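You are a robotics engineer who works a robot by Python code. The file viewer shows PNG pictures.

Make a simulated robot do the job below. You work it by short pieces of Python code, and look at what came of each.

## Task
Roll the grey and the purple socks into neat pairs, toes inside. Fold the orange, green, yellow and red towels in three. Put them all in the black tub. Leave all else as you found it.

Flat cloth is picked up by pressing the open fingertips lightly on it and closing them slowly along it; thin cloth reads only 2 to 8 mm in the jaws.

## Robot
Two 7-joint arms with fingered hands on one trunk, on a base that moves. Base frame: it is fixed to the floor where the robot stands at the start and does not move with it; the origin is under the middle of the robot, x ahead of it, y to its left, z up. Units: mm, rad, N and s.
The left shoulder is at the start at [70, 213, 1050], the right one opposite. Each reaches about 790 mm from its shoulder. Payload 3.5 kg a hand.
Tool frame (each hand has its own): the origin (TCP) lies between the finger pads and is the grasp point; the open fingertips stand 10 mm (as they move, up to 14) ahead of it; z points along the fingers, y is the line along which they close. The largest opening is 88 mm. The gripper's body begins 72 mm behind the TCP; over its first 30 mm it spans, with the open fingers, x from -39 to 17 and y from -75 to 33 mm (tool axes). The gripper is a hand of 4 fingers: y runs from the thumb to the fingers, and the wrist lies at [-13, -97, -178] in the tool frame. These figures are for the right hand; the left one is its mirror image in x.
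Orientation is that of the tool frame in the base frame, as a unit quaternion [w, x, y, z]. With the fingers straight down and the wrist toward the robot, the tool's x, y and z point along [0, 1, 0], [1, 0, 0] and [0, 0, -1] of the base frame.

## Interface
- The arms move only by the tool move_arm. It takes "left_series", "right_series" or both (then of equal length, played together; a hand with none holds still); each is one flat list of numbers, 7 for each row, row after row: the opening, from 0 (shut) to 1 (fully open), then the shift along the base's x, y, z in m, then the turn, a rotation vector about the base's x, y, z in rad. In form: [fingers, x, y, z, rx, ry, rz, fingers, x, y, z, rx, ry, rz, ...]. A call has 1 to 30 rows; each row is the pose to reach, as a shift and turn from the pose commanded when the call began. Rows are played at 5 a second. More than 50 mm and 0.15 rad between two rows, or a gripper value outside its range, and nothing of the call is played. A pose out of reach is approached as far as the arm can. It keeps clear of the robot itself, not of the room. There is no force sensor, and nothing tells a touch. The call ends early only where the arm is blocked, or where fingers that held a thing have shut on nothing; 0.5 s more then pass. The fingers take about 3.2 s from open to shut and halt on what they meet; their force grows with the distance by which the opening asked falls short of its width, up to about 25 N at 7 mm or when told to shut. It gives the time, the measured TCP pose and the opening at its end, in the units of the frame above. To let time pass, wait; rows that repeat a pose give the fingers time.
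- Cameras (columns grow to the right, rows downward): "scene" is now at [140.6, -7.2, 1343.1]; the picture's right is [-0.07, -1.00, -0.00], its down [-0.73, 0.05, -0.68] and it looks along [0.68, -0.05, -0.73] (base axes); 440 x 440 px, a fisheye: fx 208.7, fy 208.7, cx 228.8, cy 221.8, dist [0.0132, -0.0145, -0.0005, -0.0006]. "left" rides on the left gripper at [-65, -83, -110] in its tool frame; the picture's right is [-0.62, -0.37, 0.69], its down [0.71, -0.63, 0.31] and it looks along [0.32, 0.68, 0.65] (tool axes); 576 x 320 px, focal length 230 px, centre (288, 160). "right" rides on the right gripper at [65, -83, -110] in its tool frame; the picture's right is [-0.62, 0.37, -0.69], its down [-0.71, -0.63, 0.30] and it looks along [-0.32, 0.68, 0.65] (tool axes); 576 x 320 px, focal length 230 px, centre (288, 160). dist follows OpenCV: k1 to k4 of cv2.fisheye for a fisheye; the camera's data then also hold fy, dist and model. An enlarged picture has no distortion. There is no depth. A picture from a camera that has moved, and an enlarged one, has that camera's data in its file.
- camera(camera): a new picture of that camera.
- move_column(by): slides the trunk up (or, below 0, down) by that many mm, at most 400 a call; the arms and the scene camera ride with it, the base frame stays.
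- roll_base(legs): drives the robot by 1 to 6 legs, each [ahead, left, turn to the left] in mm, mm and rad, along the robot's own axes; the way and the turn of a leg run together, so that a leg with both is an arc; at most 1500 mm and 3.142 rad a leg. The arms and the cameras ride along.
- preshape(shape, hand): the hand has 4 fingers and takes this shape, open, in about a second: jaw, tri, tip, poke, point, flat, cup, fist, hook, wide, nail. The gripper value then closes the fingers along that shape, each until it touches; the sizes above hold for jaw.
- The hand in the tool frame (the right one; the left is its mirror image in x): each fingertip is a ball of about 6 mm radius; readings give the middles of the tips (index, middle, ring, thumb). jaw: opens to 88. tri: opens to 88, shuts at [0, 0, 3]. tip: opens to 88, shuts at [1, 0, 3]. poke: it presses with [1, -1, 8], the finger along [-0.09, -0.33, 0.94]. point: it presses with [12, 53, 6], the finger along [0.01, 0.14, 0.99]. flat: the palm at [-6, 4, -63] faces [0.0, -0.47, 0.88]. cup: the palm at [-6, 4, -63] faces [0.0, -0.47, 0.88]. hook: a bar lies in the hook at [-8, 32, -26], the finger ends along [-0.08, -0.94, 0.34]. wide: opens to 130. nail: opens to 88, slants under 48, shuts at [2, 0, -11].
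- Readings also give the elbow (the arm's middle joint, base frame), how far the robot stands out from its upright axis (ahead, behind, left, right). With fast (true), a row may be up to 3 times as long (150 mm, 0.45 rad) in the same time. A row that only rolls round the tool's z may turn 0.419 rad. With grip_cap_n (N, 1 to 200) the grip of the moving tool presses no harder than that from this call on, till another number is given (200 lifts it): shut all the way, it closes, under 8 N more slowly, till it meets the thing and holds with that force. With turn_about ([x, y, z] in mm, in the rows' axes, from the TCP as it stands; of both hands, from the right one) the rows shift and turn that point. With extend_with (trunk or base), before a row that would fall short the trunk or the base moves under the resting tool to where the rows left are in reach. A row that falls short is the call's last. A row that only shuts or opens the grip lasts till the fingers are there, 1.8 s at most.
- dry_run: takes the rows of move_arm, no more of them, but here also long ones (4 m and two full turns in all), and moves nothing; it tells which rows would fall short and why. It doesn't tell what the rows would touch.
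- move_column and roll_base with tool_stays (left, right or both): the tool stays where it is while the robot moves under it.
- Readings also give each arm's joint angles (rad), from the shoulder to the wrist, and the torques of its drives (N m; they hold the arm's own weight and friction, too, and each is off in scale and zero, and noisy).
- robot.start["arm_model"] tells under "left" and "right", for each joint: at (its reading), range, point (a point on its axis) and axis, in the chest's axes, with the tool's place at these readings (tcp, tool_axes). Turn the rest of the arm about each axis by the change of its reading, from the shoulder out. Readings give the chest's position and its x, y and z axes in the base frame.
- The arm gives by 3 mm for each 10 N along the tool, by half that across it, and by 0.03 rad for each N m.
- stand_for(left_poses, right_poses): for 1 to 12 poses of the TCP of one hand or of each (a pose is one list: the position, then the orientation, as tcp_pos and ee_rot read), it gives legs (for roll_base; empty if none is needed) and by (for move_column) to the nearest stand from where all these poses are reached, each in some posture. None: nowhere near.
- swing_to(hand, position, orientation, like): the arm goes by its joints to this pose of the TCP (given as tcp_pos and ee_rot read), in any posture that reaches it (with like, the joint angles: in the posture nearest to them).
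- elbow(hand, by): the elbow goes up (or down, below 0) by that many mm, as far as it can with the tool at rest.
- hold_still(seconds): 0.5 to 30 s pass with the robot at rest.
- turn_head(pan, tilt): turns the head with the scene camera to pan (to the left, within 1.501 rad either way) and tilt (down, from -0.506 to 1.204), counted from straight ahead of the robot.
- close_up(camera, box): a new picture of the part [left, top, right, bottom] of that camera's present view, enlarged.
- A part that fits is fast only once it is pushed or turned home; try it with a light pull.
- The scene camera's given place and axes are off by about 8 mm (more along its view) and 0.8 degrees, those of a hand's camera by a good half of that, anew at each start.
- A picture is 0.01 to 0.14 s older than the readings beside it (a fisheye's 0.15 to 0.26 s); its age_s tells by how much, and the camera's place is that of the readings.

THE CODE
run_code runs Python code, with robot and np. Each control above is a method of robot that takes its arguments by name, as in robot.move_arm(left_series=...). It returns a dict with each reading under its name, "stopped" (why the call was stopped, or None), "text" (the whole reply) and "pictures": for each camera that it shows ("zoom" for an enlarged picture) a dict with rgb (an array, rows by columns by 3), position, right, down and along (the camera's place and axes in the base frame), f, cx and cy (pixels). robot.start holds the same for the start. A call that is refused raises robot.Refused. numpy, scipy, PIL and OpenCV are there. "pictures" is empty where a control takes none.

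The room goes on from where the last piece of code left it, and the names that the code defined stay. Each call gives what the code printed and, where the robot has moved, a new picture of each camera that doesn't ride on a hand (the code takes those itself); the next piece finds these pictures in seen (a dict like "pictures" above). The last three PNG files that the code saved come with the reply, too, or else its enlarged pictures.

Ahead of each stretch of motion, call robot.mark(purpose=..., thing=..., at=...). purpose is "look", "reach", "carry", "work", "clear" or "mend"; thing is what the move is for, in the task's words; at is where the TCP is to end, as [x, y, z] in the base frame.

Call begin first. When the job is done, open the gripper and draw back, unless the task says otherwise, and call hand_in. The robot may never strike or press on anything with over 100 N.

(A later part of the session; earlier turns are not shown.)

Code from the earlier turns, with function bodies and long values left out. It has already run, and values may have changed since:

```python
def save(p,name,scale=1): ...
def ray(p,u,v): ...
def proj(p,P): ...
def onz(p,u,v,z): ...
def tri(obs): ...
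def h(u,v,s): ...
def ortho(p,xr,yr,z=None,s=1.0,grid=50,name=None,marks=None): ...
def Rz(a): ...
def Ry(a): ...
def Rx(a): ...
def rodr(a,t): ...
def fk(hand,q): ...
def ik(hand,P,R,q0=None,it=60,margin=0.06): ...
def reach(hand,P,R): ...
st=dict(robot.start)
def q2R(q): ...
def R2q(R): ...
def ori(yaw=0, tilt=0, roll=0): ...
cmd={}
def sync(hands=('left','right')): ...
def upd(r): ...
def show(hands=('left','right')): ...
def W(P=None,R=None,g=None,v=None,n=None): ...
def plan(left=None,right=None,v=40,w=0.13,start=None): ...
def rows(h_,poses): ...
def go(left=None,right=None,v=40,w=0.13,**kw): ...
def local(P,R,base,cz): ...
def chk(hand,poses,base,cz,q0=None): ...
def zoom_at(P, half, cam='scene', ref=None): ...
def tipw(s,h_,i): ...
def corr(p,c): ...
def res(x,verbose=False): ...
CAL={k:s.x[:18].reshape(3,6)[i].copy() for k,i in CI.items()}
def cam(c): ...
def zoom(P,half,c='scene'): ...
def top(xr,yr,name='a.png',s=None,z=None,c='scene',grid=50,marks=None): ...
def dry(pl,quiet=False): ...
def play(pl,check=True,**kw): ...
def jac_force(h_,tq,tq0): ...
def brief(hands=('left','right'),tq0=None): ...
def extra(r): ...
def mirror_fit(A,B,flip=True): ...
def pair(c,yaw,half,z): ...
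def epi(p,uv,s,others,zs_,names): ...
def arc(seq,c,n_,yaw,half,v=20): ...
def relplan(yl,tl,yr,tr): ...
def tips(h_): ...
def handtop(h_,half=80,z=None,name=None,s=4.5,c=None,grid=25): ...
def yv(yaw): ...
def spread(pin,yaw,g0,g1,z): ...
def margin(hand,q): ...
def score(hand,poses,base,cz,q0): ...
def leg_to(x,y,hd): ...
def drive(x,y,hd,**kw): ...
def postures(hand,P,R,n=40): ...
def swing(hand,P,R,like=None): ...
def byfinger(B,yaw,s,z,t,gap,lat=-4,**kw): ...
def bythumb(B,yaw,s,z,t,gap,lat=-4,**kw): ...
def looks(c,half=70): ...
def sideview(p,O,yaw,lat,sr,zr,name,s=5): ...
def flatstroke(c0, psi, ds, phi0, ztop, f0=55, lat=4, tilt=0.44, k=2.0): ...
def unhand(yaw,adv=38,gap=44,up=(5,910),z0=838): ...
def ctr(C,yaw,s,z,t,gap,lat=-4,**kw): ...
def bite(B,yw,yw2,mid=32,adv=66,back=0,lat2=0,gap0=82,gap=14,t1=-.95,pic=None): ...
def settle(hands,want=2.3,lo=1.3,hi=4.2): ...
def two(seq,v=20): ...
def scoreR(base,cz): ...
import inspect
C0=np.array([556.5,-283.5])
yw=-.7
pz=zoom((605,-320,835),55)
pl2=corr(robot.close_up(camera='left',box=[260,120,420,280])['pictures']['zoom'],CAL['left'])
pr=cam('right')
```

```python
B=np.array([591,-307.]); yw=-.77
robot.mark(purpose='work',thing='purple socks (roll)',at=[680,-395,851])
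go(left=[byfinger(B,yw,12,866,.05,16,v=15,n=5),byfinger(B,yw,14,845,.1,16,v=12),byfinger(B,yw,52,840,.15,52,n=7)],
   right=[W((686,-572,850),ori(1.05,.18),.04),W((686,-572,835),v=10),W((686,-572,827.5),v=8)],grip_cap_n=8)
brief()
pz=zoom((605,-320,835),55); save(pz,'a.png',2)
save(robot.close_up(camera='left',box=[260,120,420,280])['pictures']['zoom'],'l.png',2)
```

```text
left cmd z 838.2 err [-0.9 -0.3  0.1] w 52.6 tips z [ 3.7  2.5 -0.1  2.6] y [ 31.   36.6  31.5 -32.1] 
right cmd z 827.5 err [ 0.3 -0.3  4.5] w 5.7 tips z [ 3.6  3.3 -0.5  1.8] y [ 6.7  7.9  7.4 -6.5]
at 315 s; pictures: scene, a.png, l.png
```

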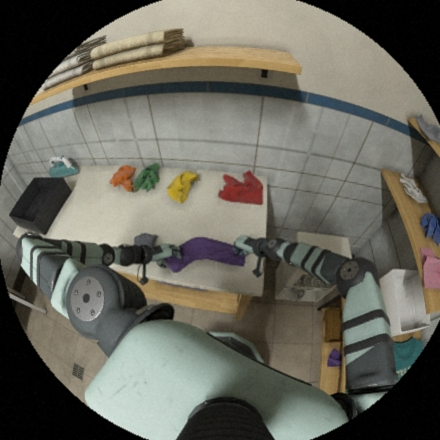

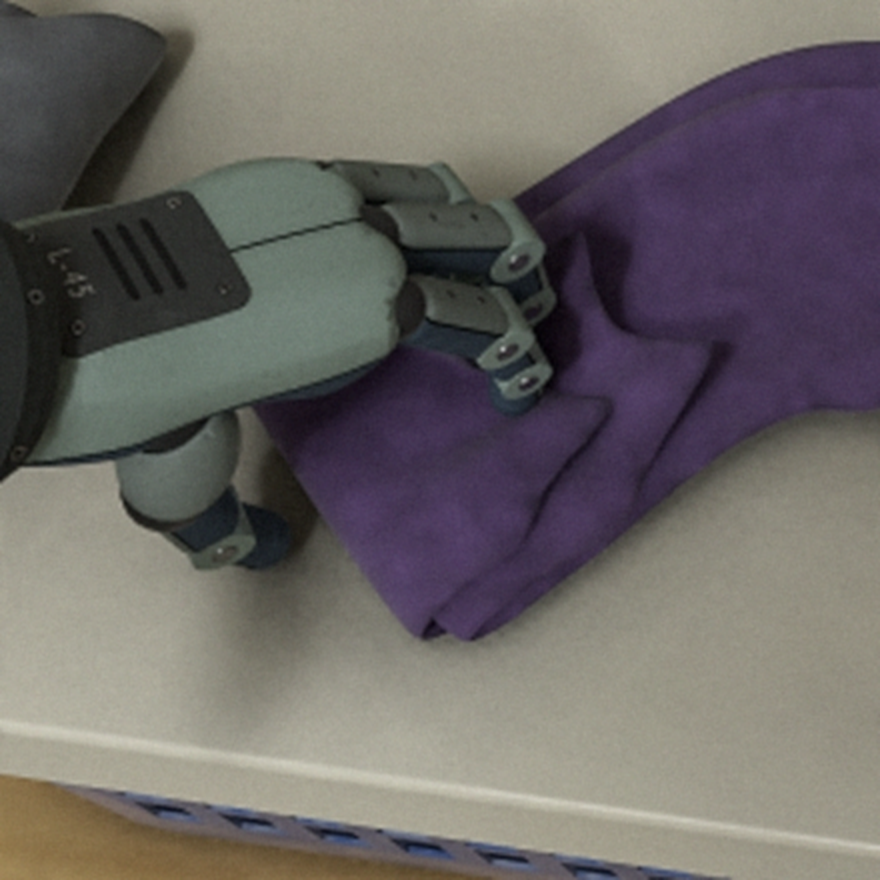

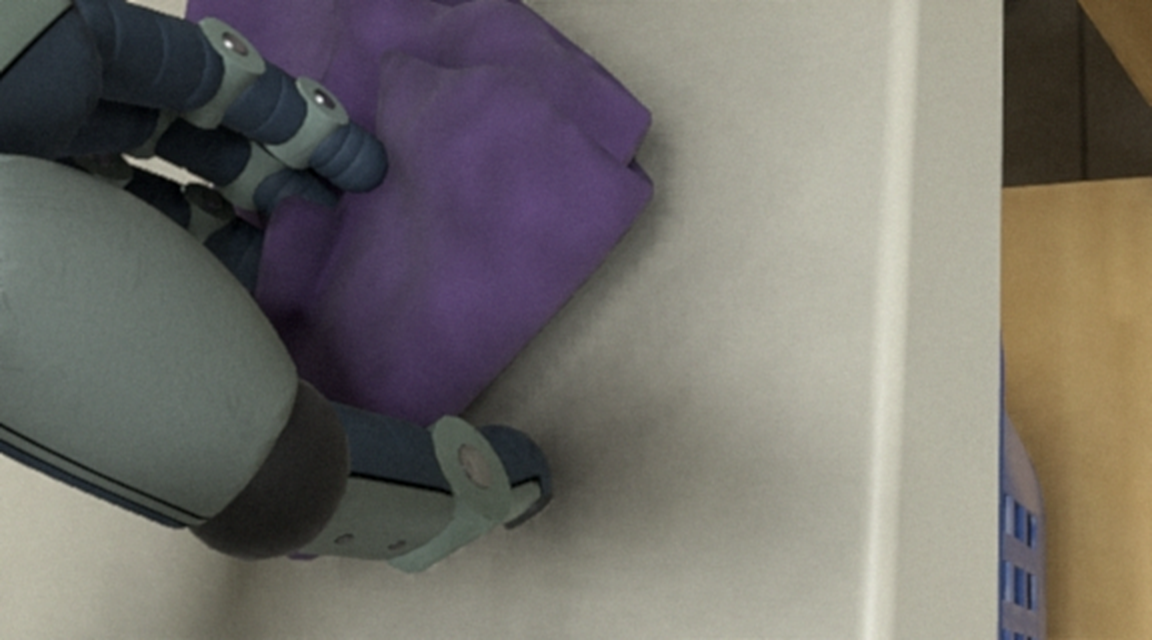

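```python
B=np.array([593,-309.]); yw=-.77
go(left=[byfinger(B,yw,40,848,.2,36,v=10,n=3),bythumb(B,yw,-10,828,.08,30,v=10,n=2)],grip_cap_n=8); brief(['left'])
go(left=[ctr(B,yw,12,831,.05,0,n=7)],grip_cap_n=10); brief(['left'])
go(left=[ctr(B,yw,18,856,-.1,0,v=10),ctr(B,yw-.08,42,878,-.35,0,v=12)]); brief(['left'])
looks(cmd['left'][0]-[0,0,25],80)
```

```text
left cmd z 831.7 err [ 1.4 -1.8  3.6] w 30.1 tips z [3.8 1.8 0.4 1. ] y [ 19.   20.4  17.  -16.9] 
left cmd z 831.0 err [ 1.9 -1.9  4.3] w 18.4 tips z [ 2.2  2.1  0.  -0.2] y [12.8 14.4 10.5 -6.1] 
left cmd z 878.0 err [-0.2  0.1  0.5] w 9.8 tips z [ 2.4  2.1 -0.1  0.8] y [ 9.9 11.   7.4 -7.1]
at 322 s; pictures: scene, l.png, a.png
```

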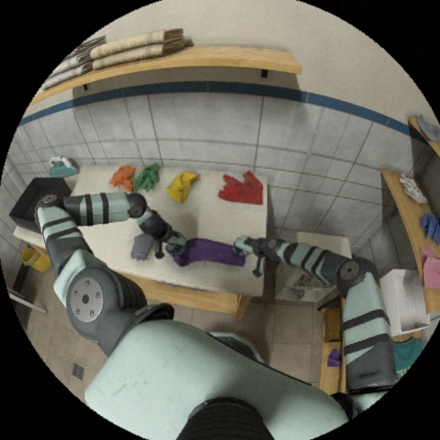

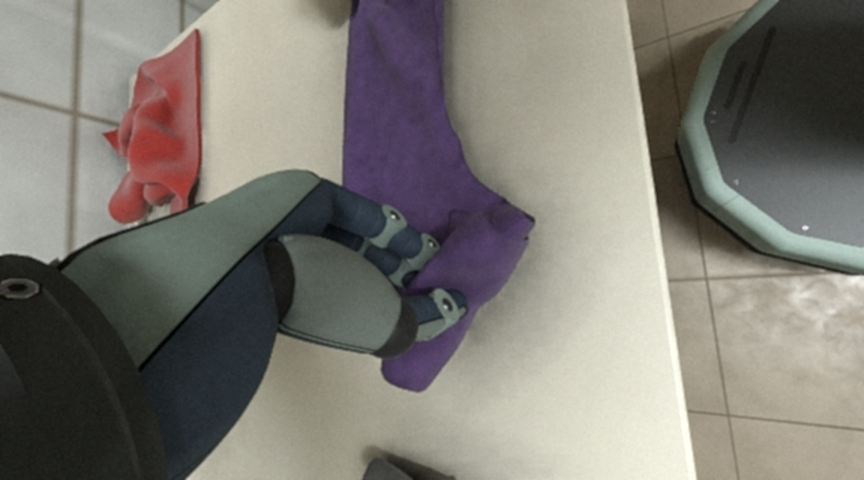

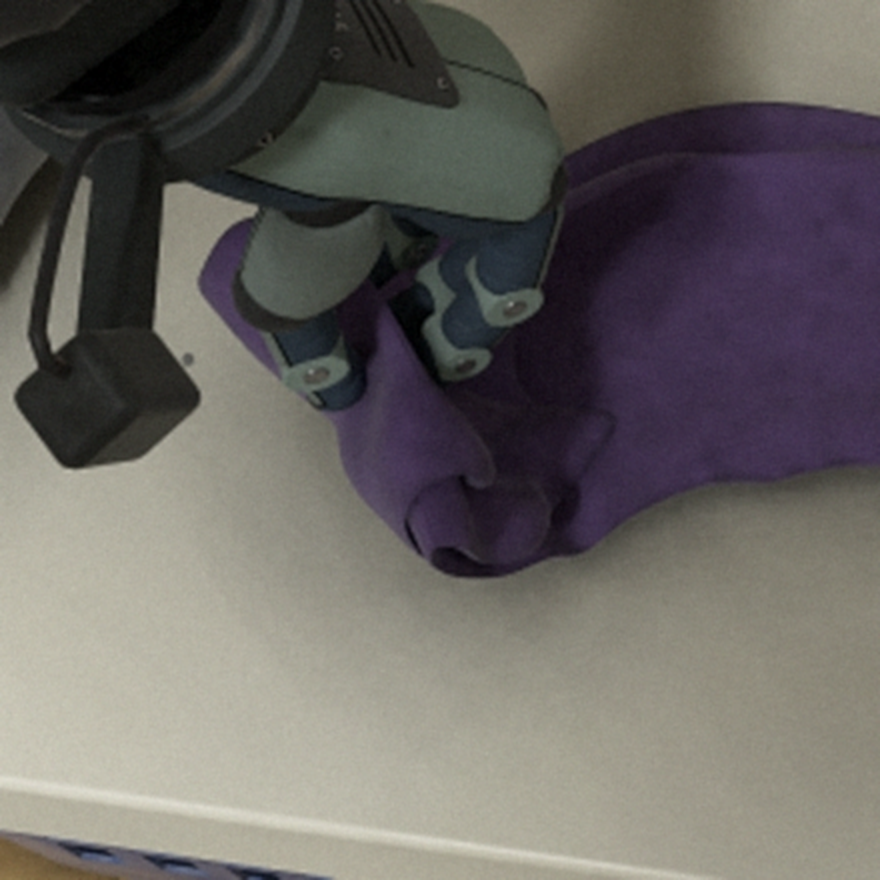

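```python
go(left=[ctr(B,yw-.15,58,897,-.45,0,v=10)]); brief(['left']); print(cmd['left'][0])
looks(cmd['left'][0]-[0,0,40],80)
```

```text
left cmd z 897.0 err [-0.3  0.6  0.1] w 9.8 tips z [ 2.4  2.1 -0.1  0.8] y [ 9.9 11.   7.4 -7.1] 
[ 624.95516261 -357.56817459  897.        ]
at 327 s; pictures: scene, l.png, a.png
```

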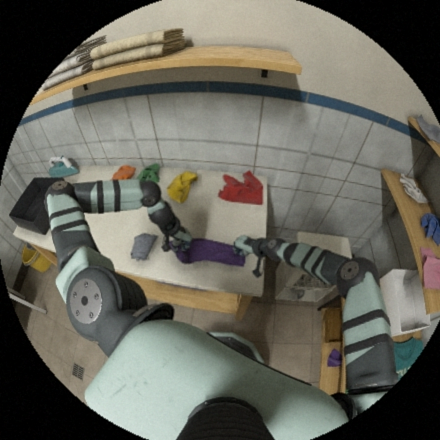

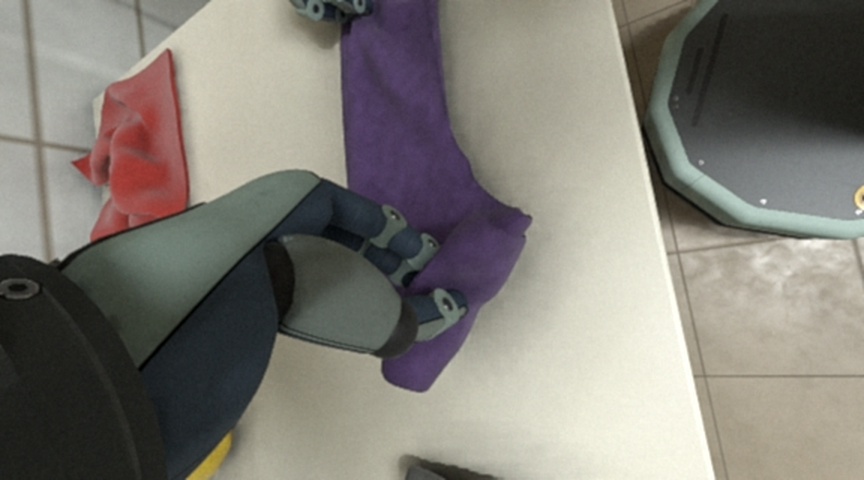

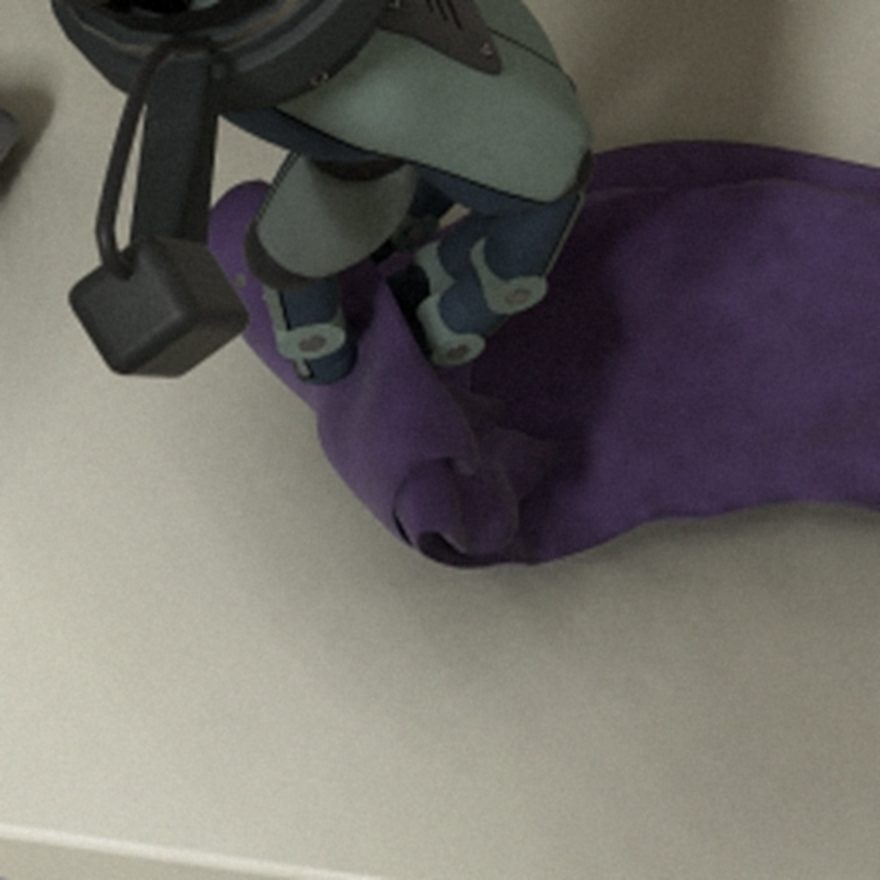

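```python
go(left=[W((645,-378,888),ori(-1.02,-.65),v=10),W((660,-394,870),ori(-1.1,-.85),v=10),W((668,-404,851),ori(-1.15,-.95),v=10)]); brief(['left'])
looks(cmd['left'][0]-[15,-25,15],80)
```

```text
left cmd z 851.0 err [-0.5  0.1  0.5] w 9.8 tips z [ 2.4  2.1 -0.1  0.8] y [ 9.9 11.   7.4 -7.1]
at 332 s; pictures: scene, l.png, a.png, r.png
```

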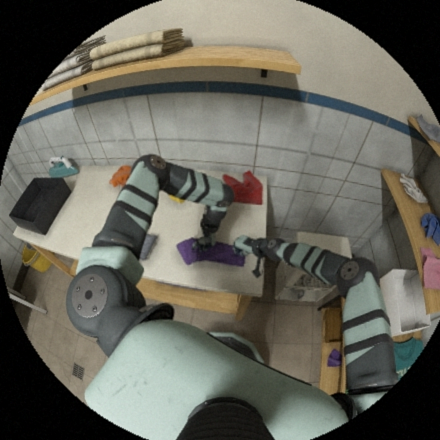

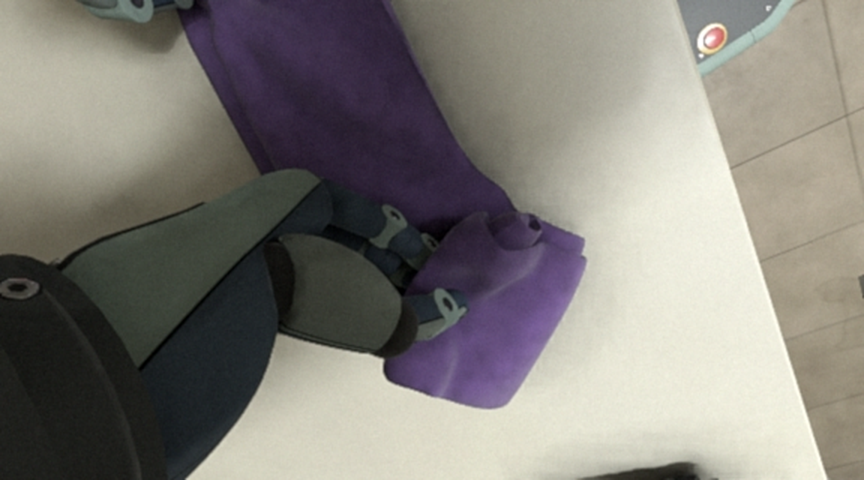

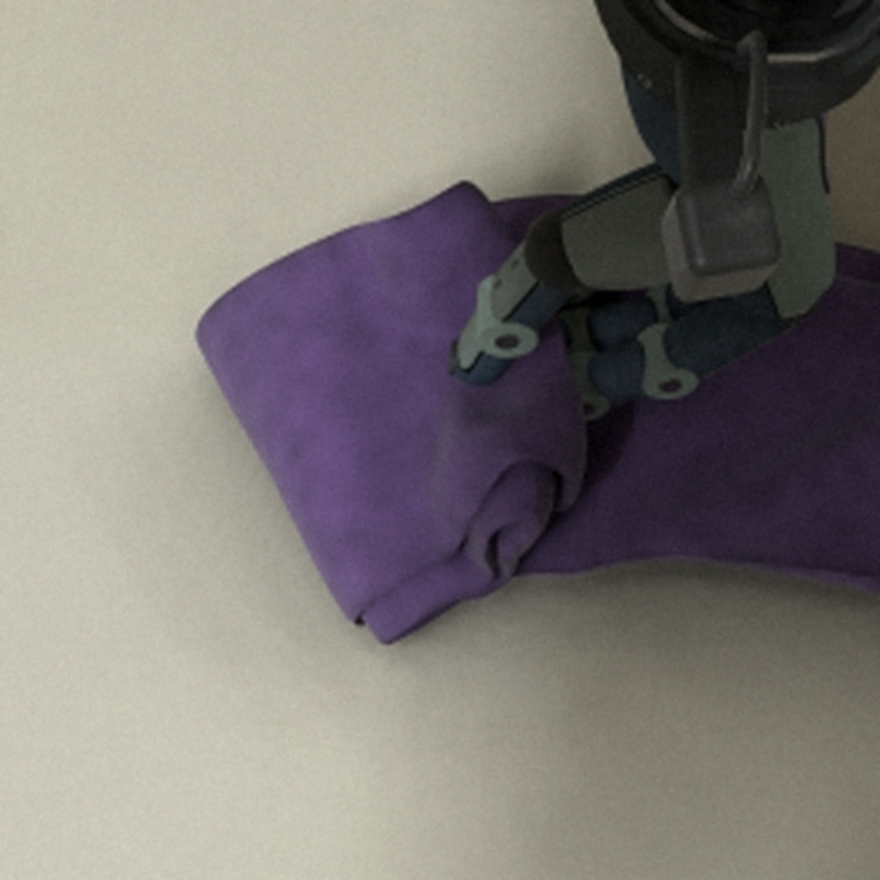

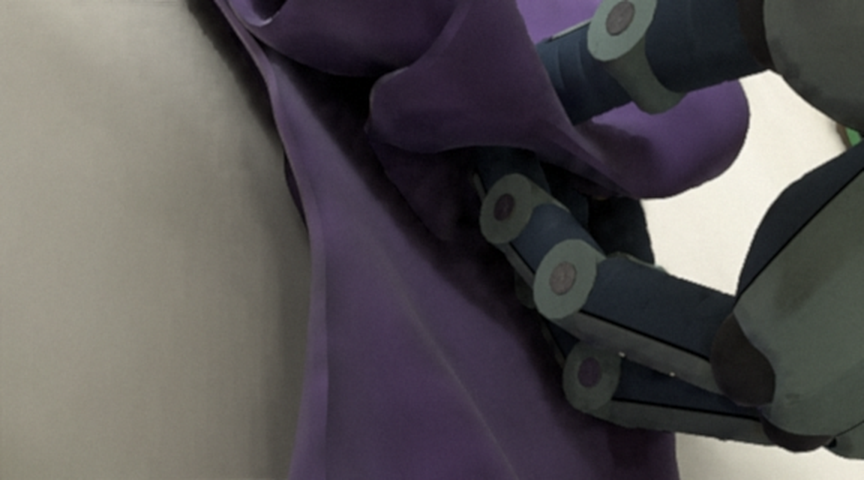

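```python
C1=np.array([668,-404.]); yw=-1.15
go(left=[ctr(C1,yw,3,859,-.72,46,lat=0,n=5),ctr(C1,yw,0,868,-.25,78,lat=0,n=6),ctr(C1,yw,-18,880,.2,82,lat=0,n=4)])
looks((655,-380,835),70); top((540,800),(-520,-260),'t.png',grid=25,z=830)
```

```text
at 336 s; pictures: scene, a.png, r.png, t.png
```

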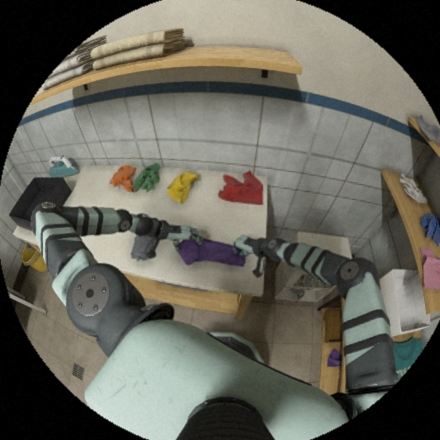

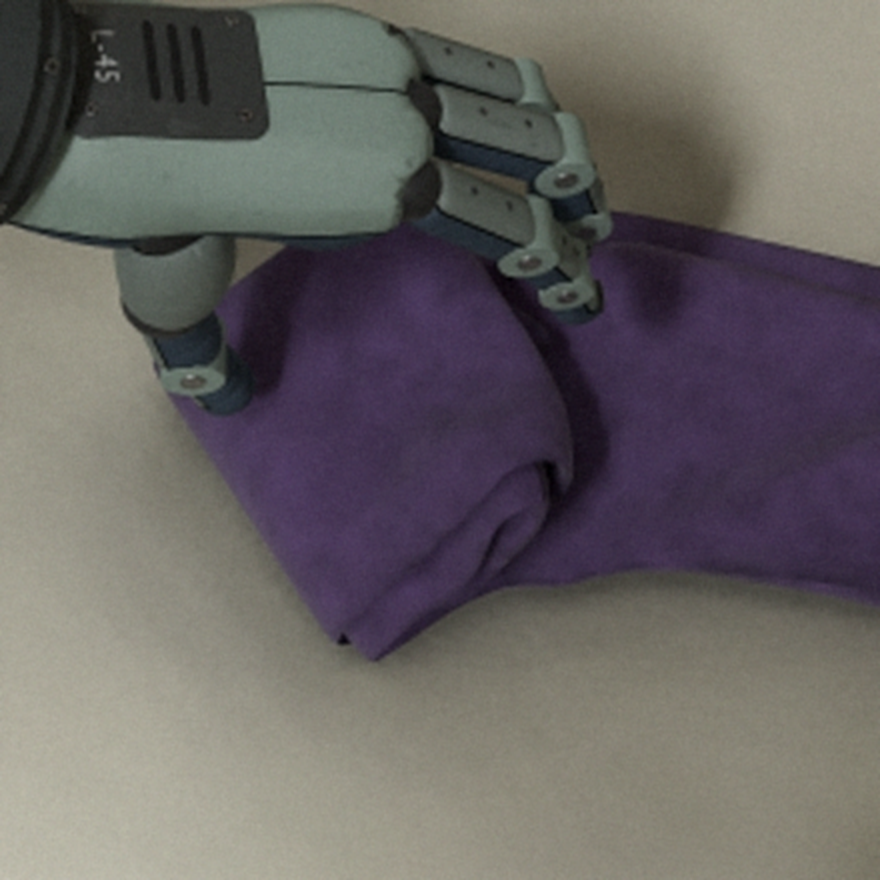

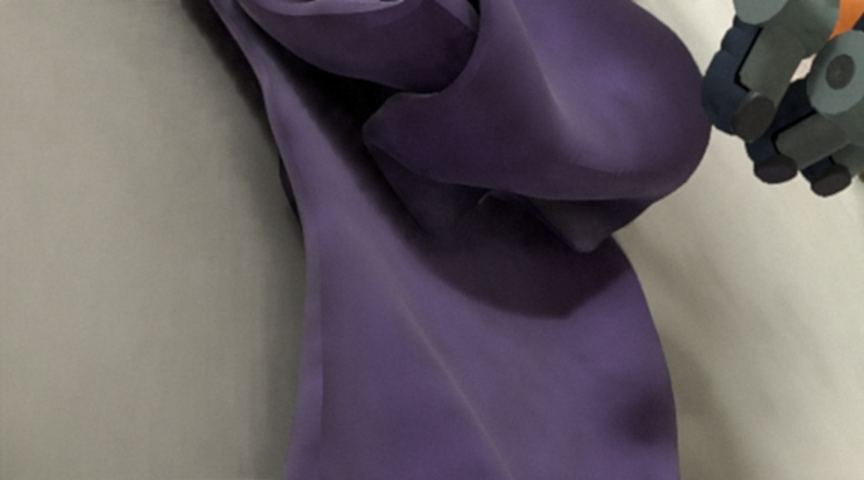

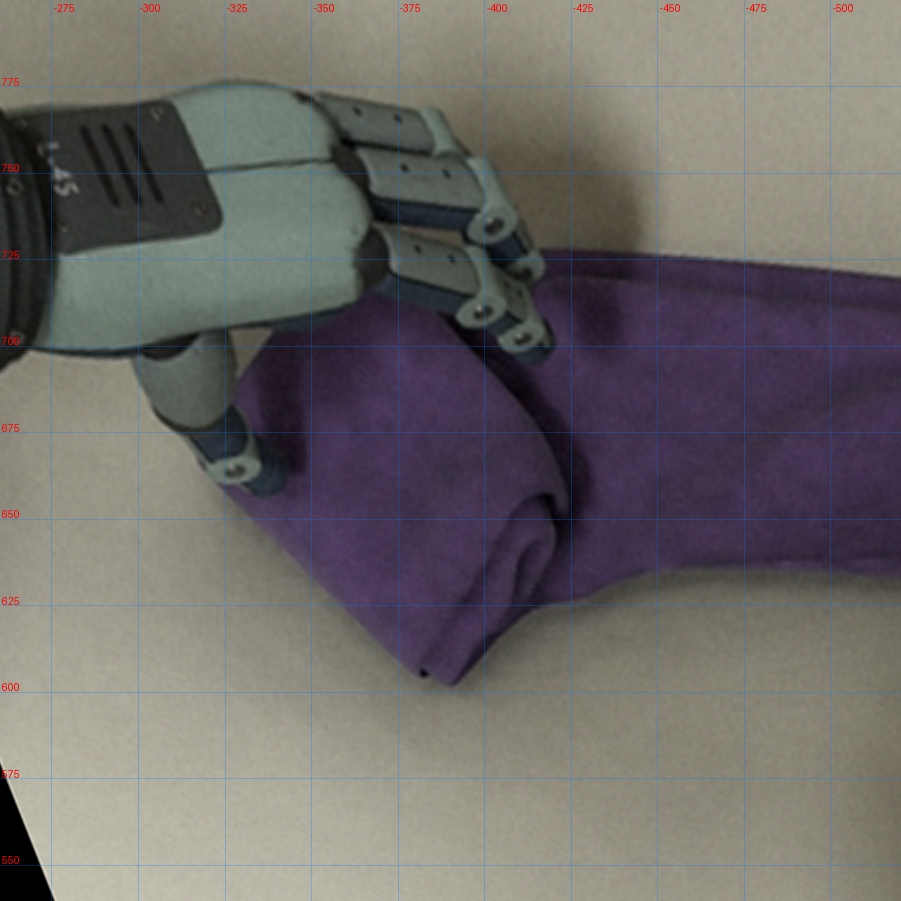

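```python
B=np.array([636,-353.]); yw=-.85
go(left=[bythumb(B,yw,-12,850,.25,78,lat=-2,v=14),bythumb(B,yw,-11,829,.3,78,lat=-2,v=12),ctr(B,yw,28,840,.3,10,lat=-2,n=10)],grip_cap_n=8); brief(['left'])
looks((655,-380,835),70)
```

```text
left cmd z 840.0 err [-0.7 -0.5  0.4] w 21.1 tips z [3.3 2.6 1.1 0.6] y [14.7 17.7 15.5 -9.9]
at 341 s; pictures: scene, l.png, a.png, r.png
```

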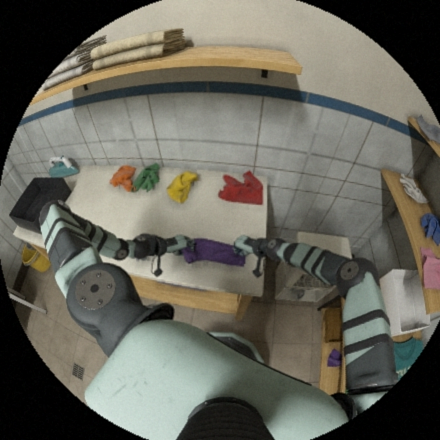

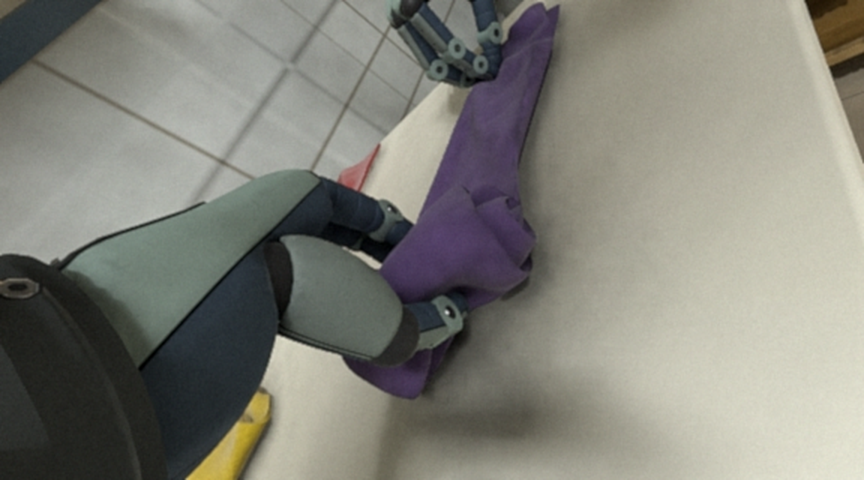

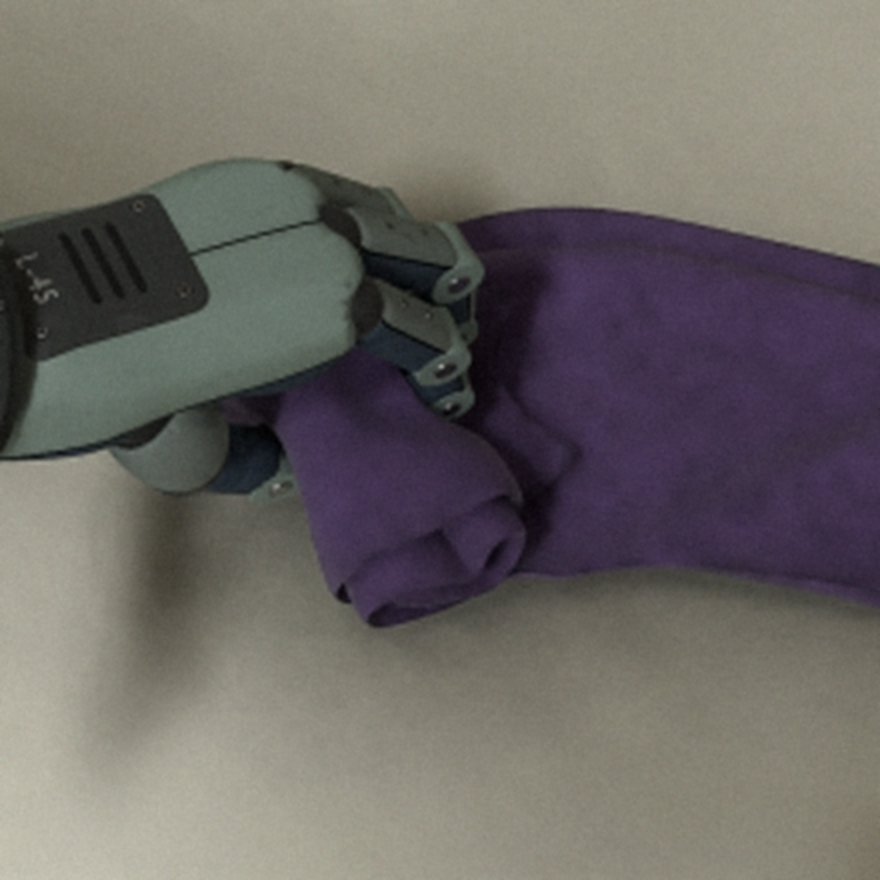

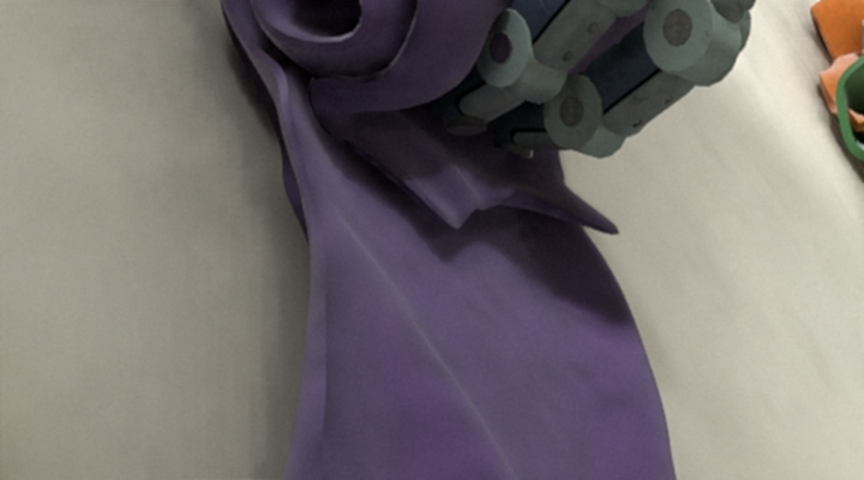

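```python
go(left=[W((662,-388,858),ori(-1.0,-.12),v=10),W((675,-414,867),ori(-1.27,-.58),v=10),W((682,-443,853),ori(-1.52,-.98),v=10)]); brief(['left'])
looks((675,-425,835),70)
```

```text
left cmd z 853.0 err [-0.6 -0.7  0.5] w 15.0 tips z [2.4 2.6 1.3 0.9] y [11.8 14.  10.7 -8. ]
at 344 s; pictures: scene, l.png, a.png, r.png
```

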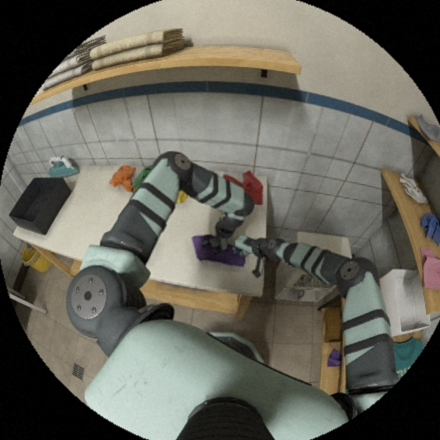

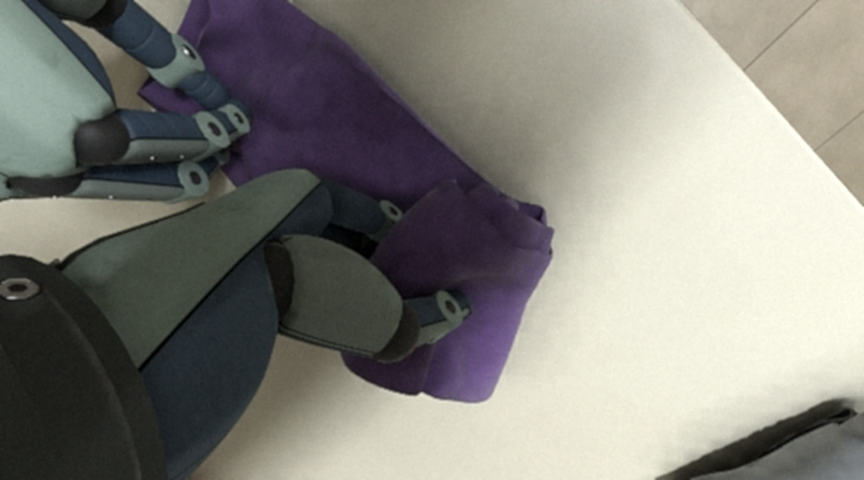

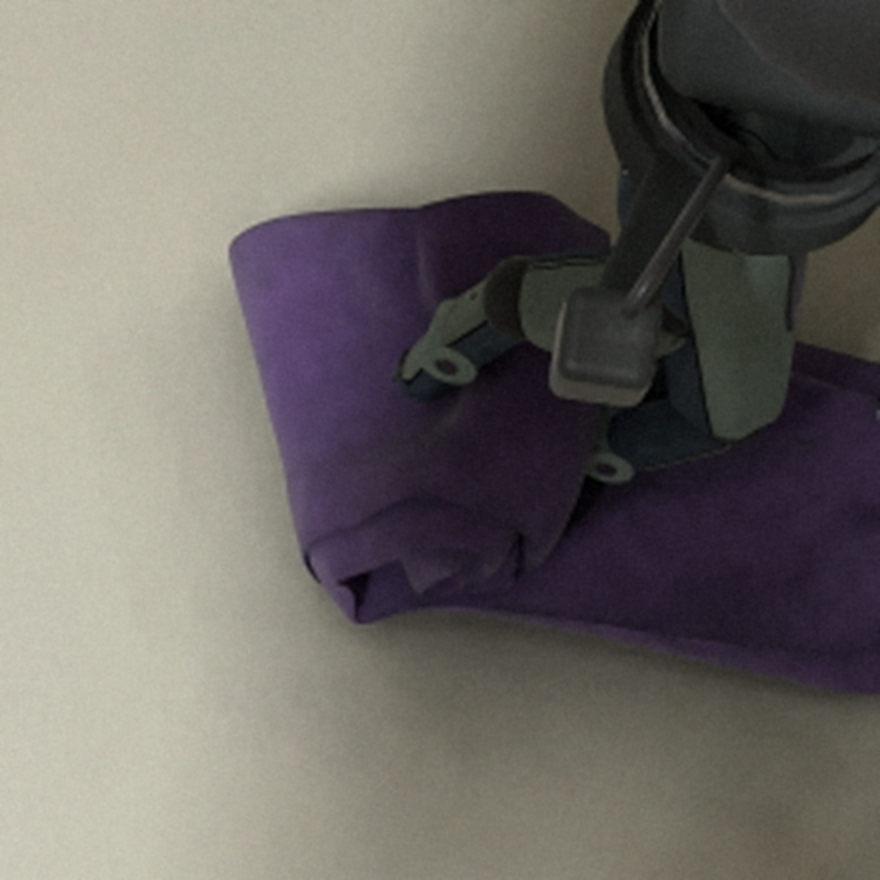

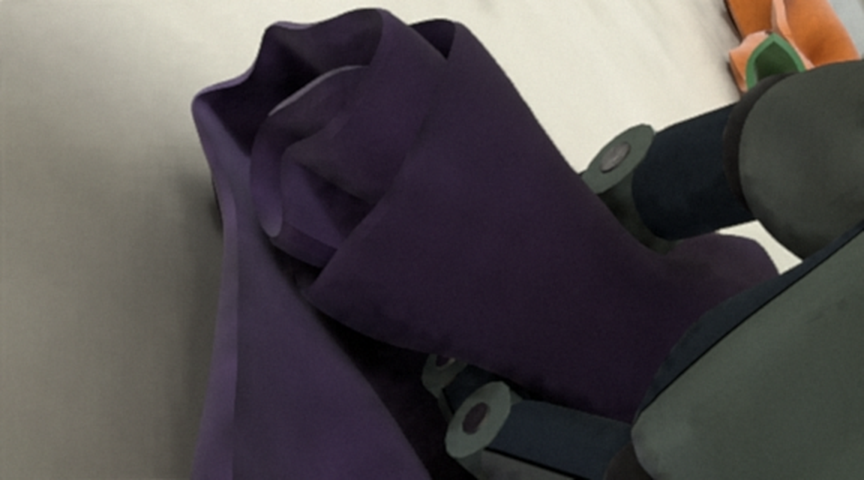

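```python
C1=np.array([682,-443.]); yw=-1.52
go(left=[ctr(C1,yw,2,860,-.72,46,lat=0,n=5),ctr(C1,yw,2,867,-.25,80,lat=0,n=6),ctr(C1,yw+.05,-12,879,.25,86,lat=0,n=4)],
   right=[None,W((686,-574,850),v=10),W((690,-640,890),ori(.9,.15),v=25)])
looks((680,-435,835),70); top((540,820),(-640,-340),'t.png',grid=25,z=830)
```

```text
at 348 s; pictures: scene, a.png, r.png, t.png
```

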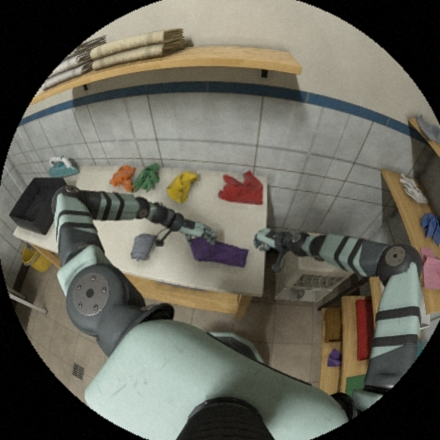

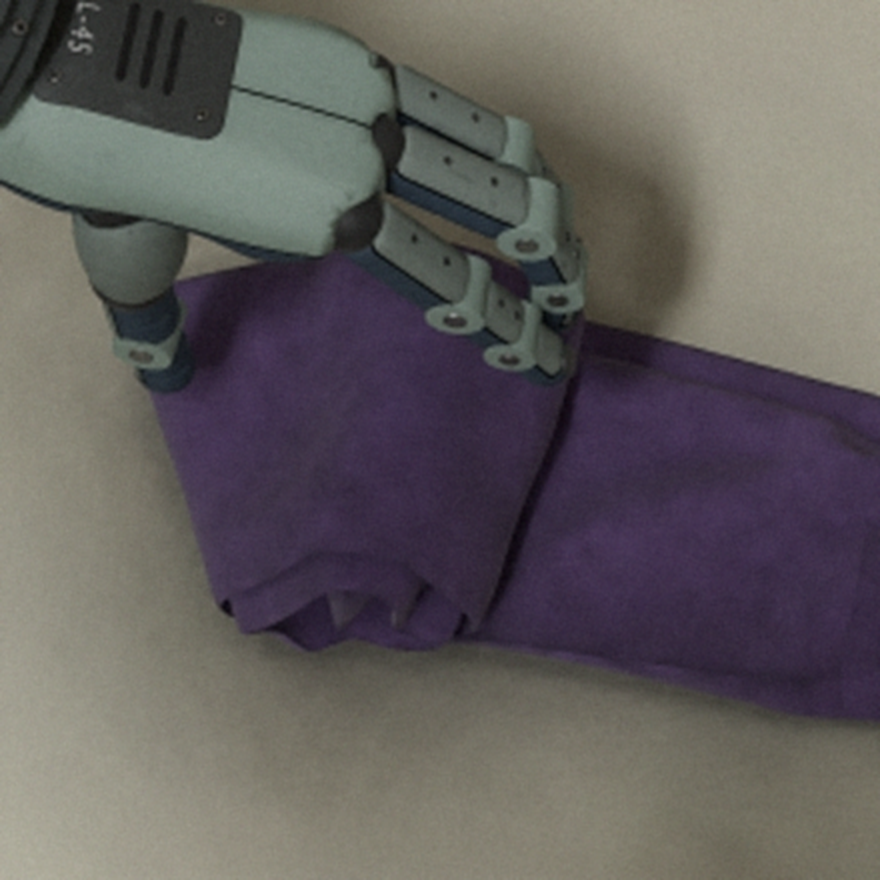

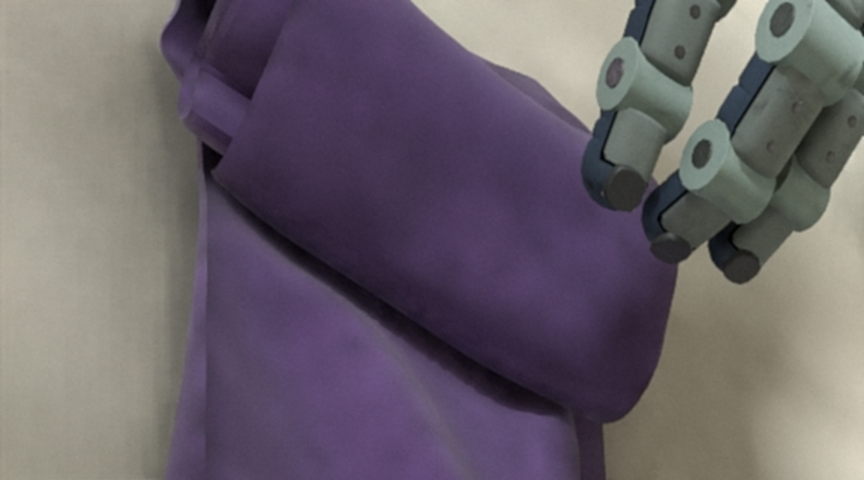

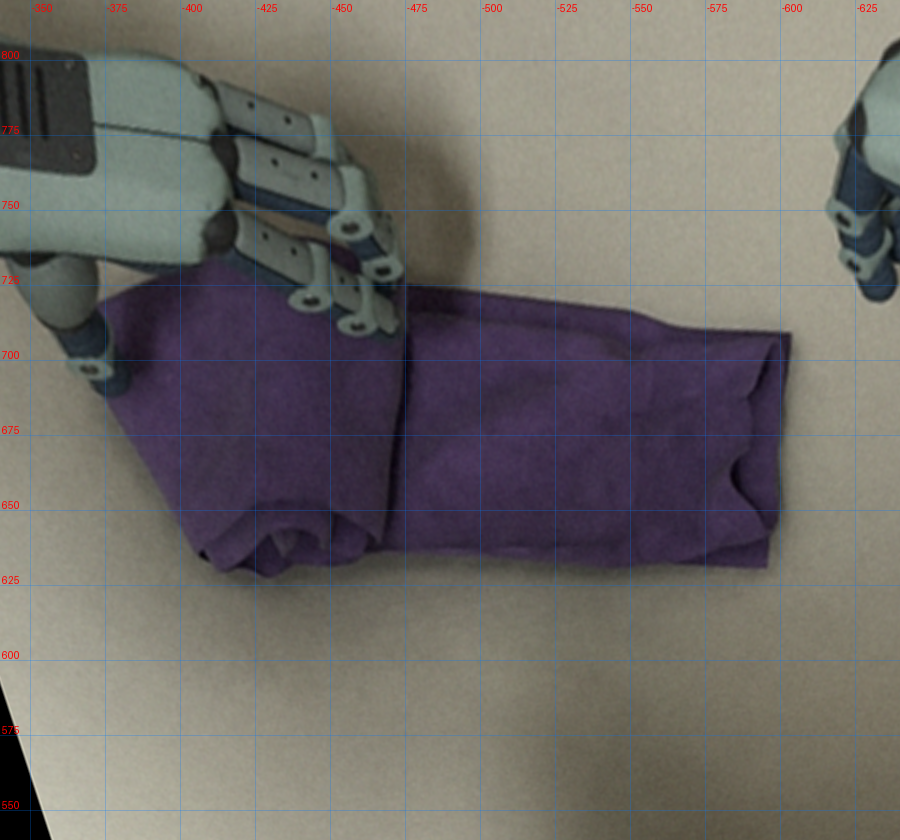

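```python
B=np.array([671,-386.]); yw=-1.35
go(left=[bythumb(B,yw,-12,850,.25,88,lat=-2,v=14),bythumb(B,yw,-11,829,.28,88,lat=-2,v=12),ctr(B,yw,42,840,.33,12,lat=-2,n=11)],right=[W((700,-720,920),ori(.7,.1),v=30)],grip_cap_n=8); brief(['left'])
save(zoom((680,-435,835),70),'b.png',2)
go(left=[W((680,-440,855),ori(-1.45,-.1),v=10),W((680,-462,862),ori(-1.6,-.56),v=10),W((678,-486,853),ori(-1.7,-1.0),v=10)]); brief(['left'])
looks((678,-470,835),70)
```

```text
left cmd z 840.0 err [ 0.1 -0.3  0.4] w 18.3 tips z [2.6 2.7 1.4 2.9] y [ 14.4  13.6  12.  -17.2] 
left cmd z 853.0 err [-0.5 -0.6  0.3] w 14.7 tips z [2.8 2.3 0.4 2. ] y [ 11.4  10.9   7.9 -13. ]
at 356 s; pictures: scene, b.png, l.png, a.png
```

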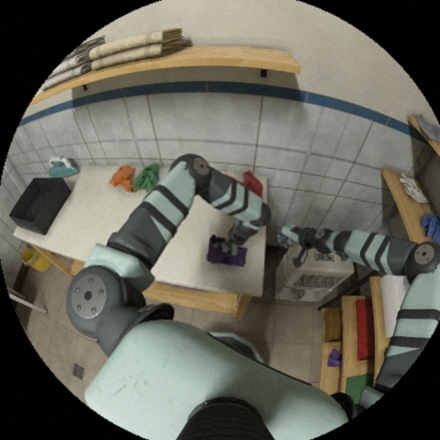

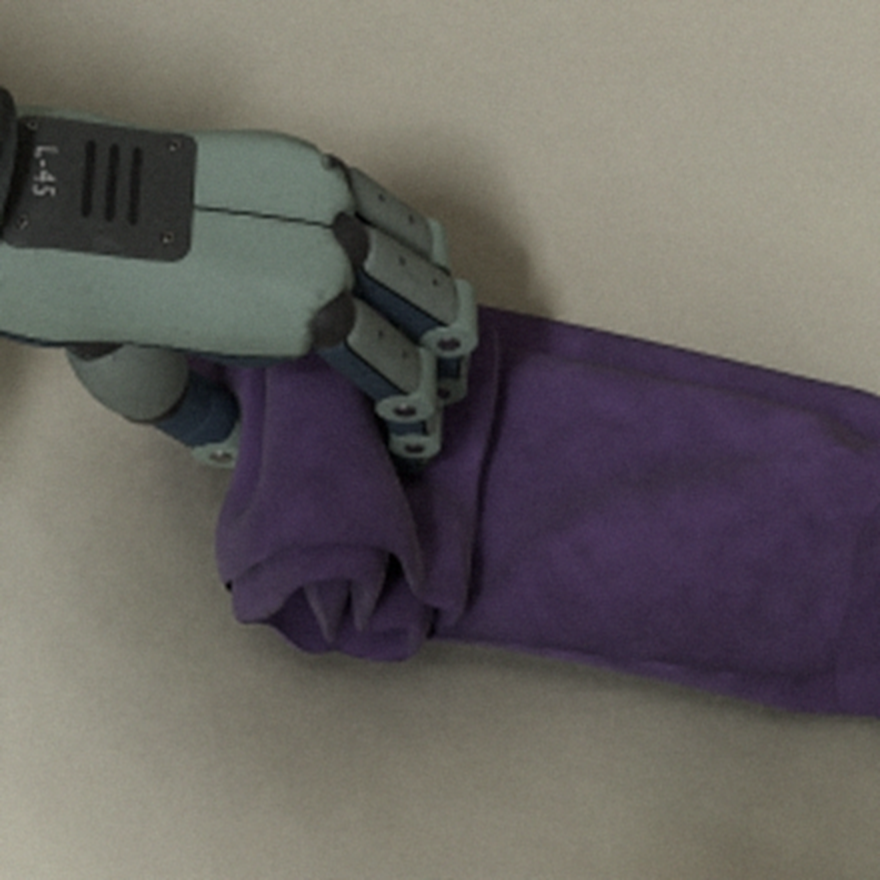

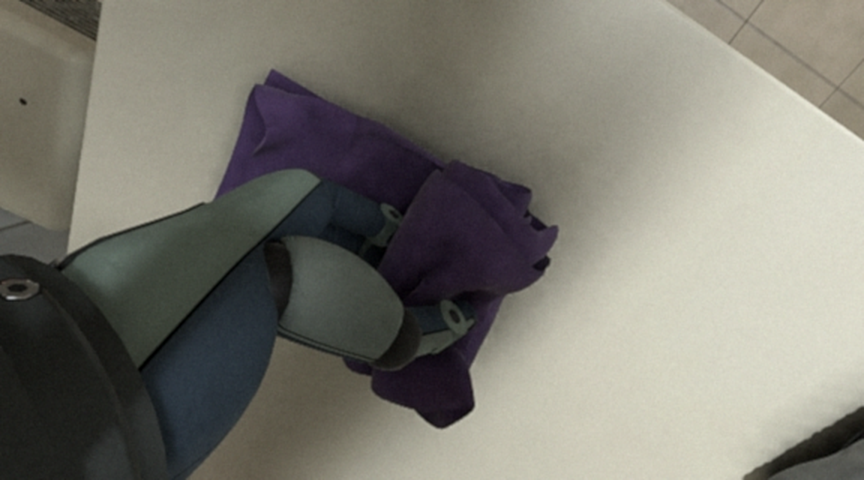

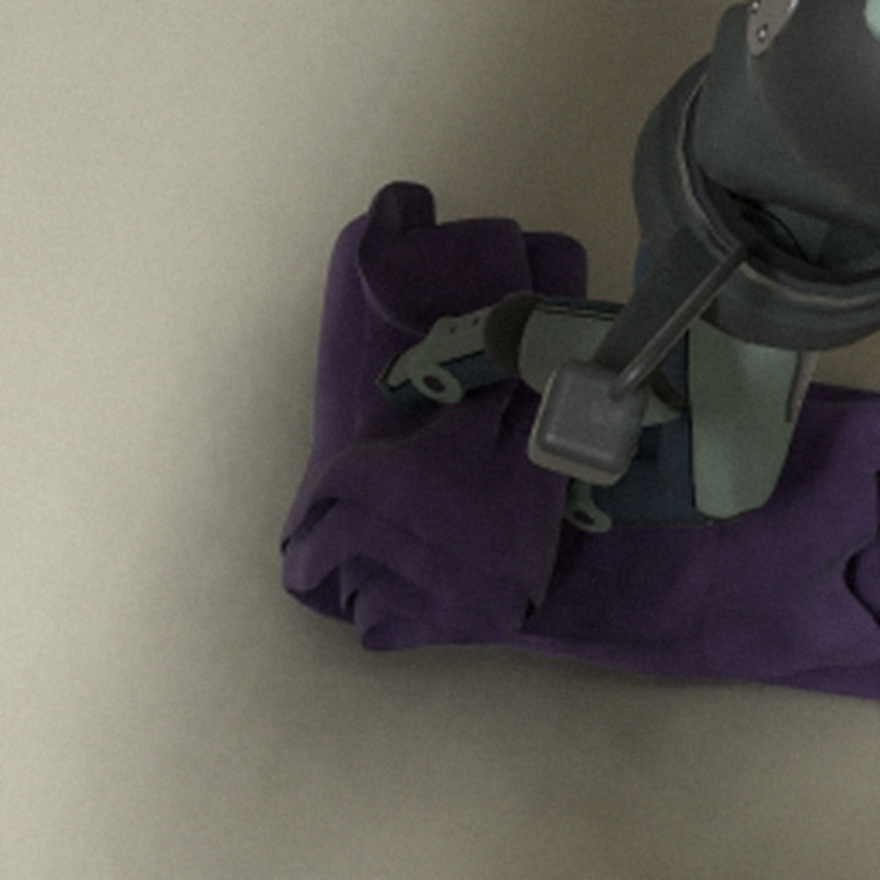

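```python
print(st['right_elbow'])
C1=np.array([678,-486.]); yw=-1.7
go(left=[ctr(C1,yw,2,860,-.72,46,lat=0,n=5),ctr(C1,yw,2,867,-.25,80,lat=0,n=6),ctr(C1,yw+.03,-10,881,.25,88,lat=0,n=4)])
looks((680,-480,835),70); top((540,820),(-640,-340),'t.png',grid=25,z=830)
```

```text
[444.1, -911.0, 1302.9]
at 361 s; pictures: scene, l.png, a.png, t.png
```

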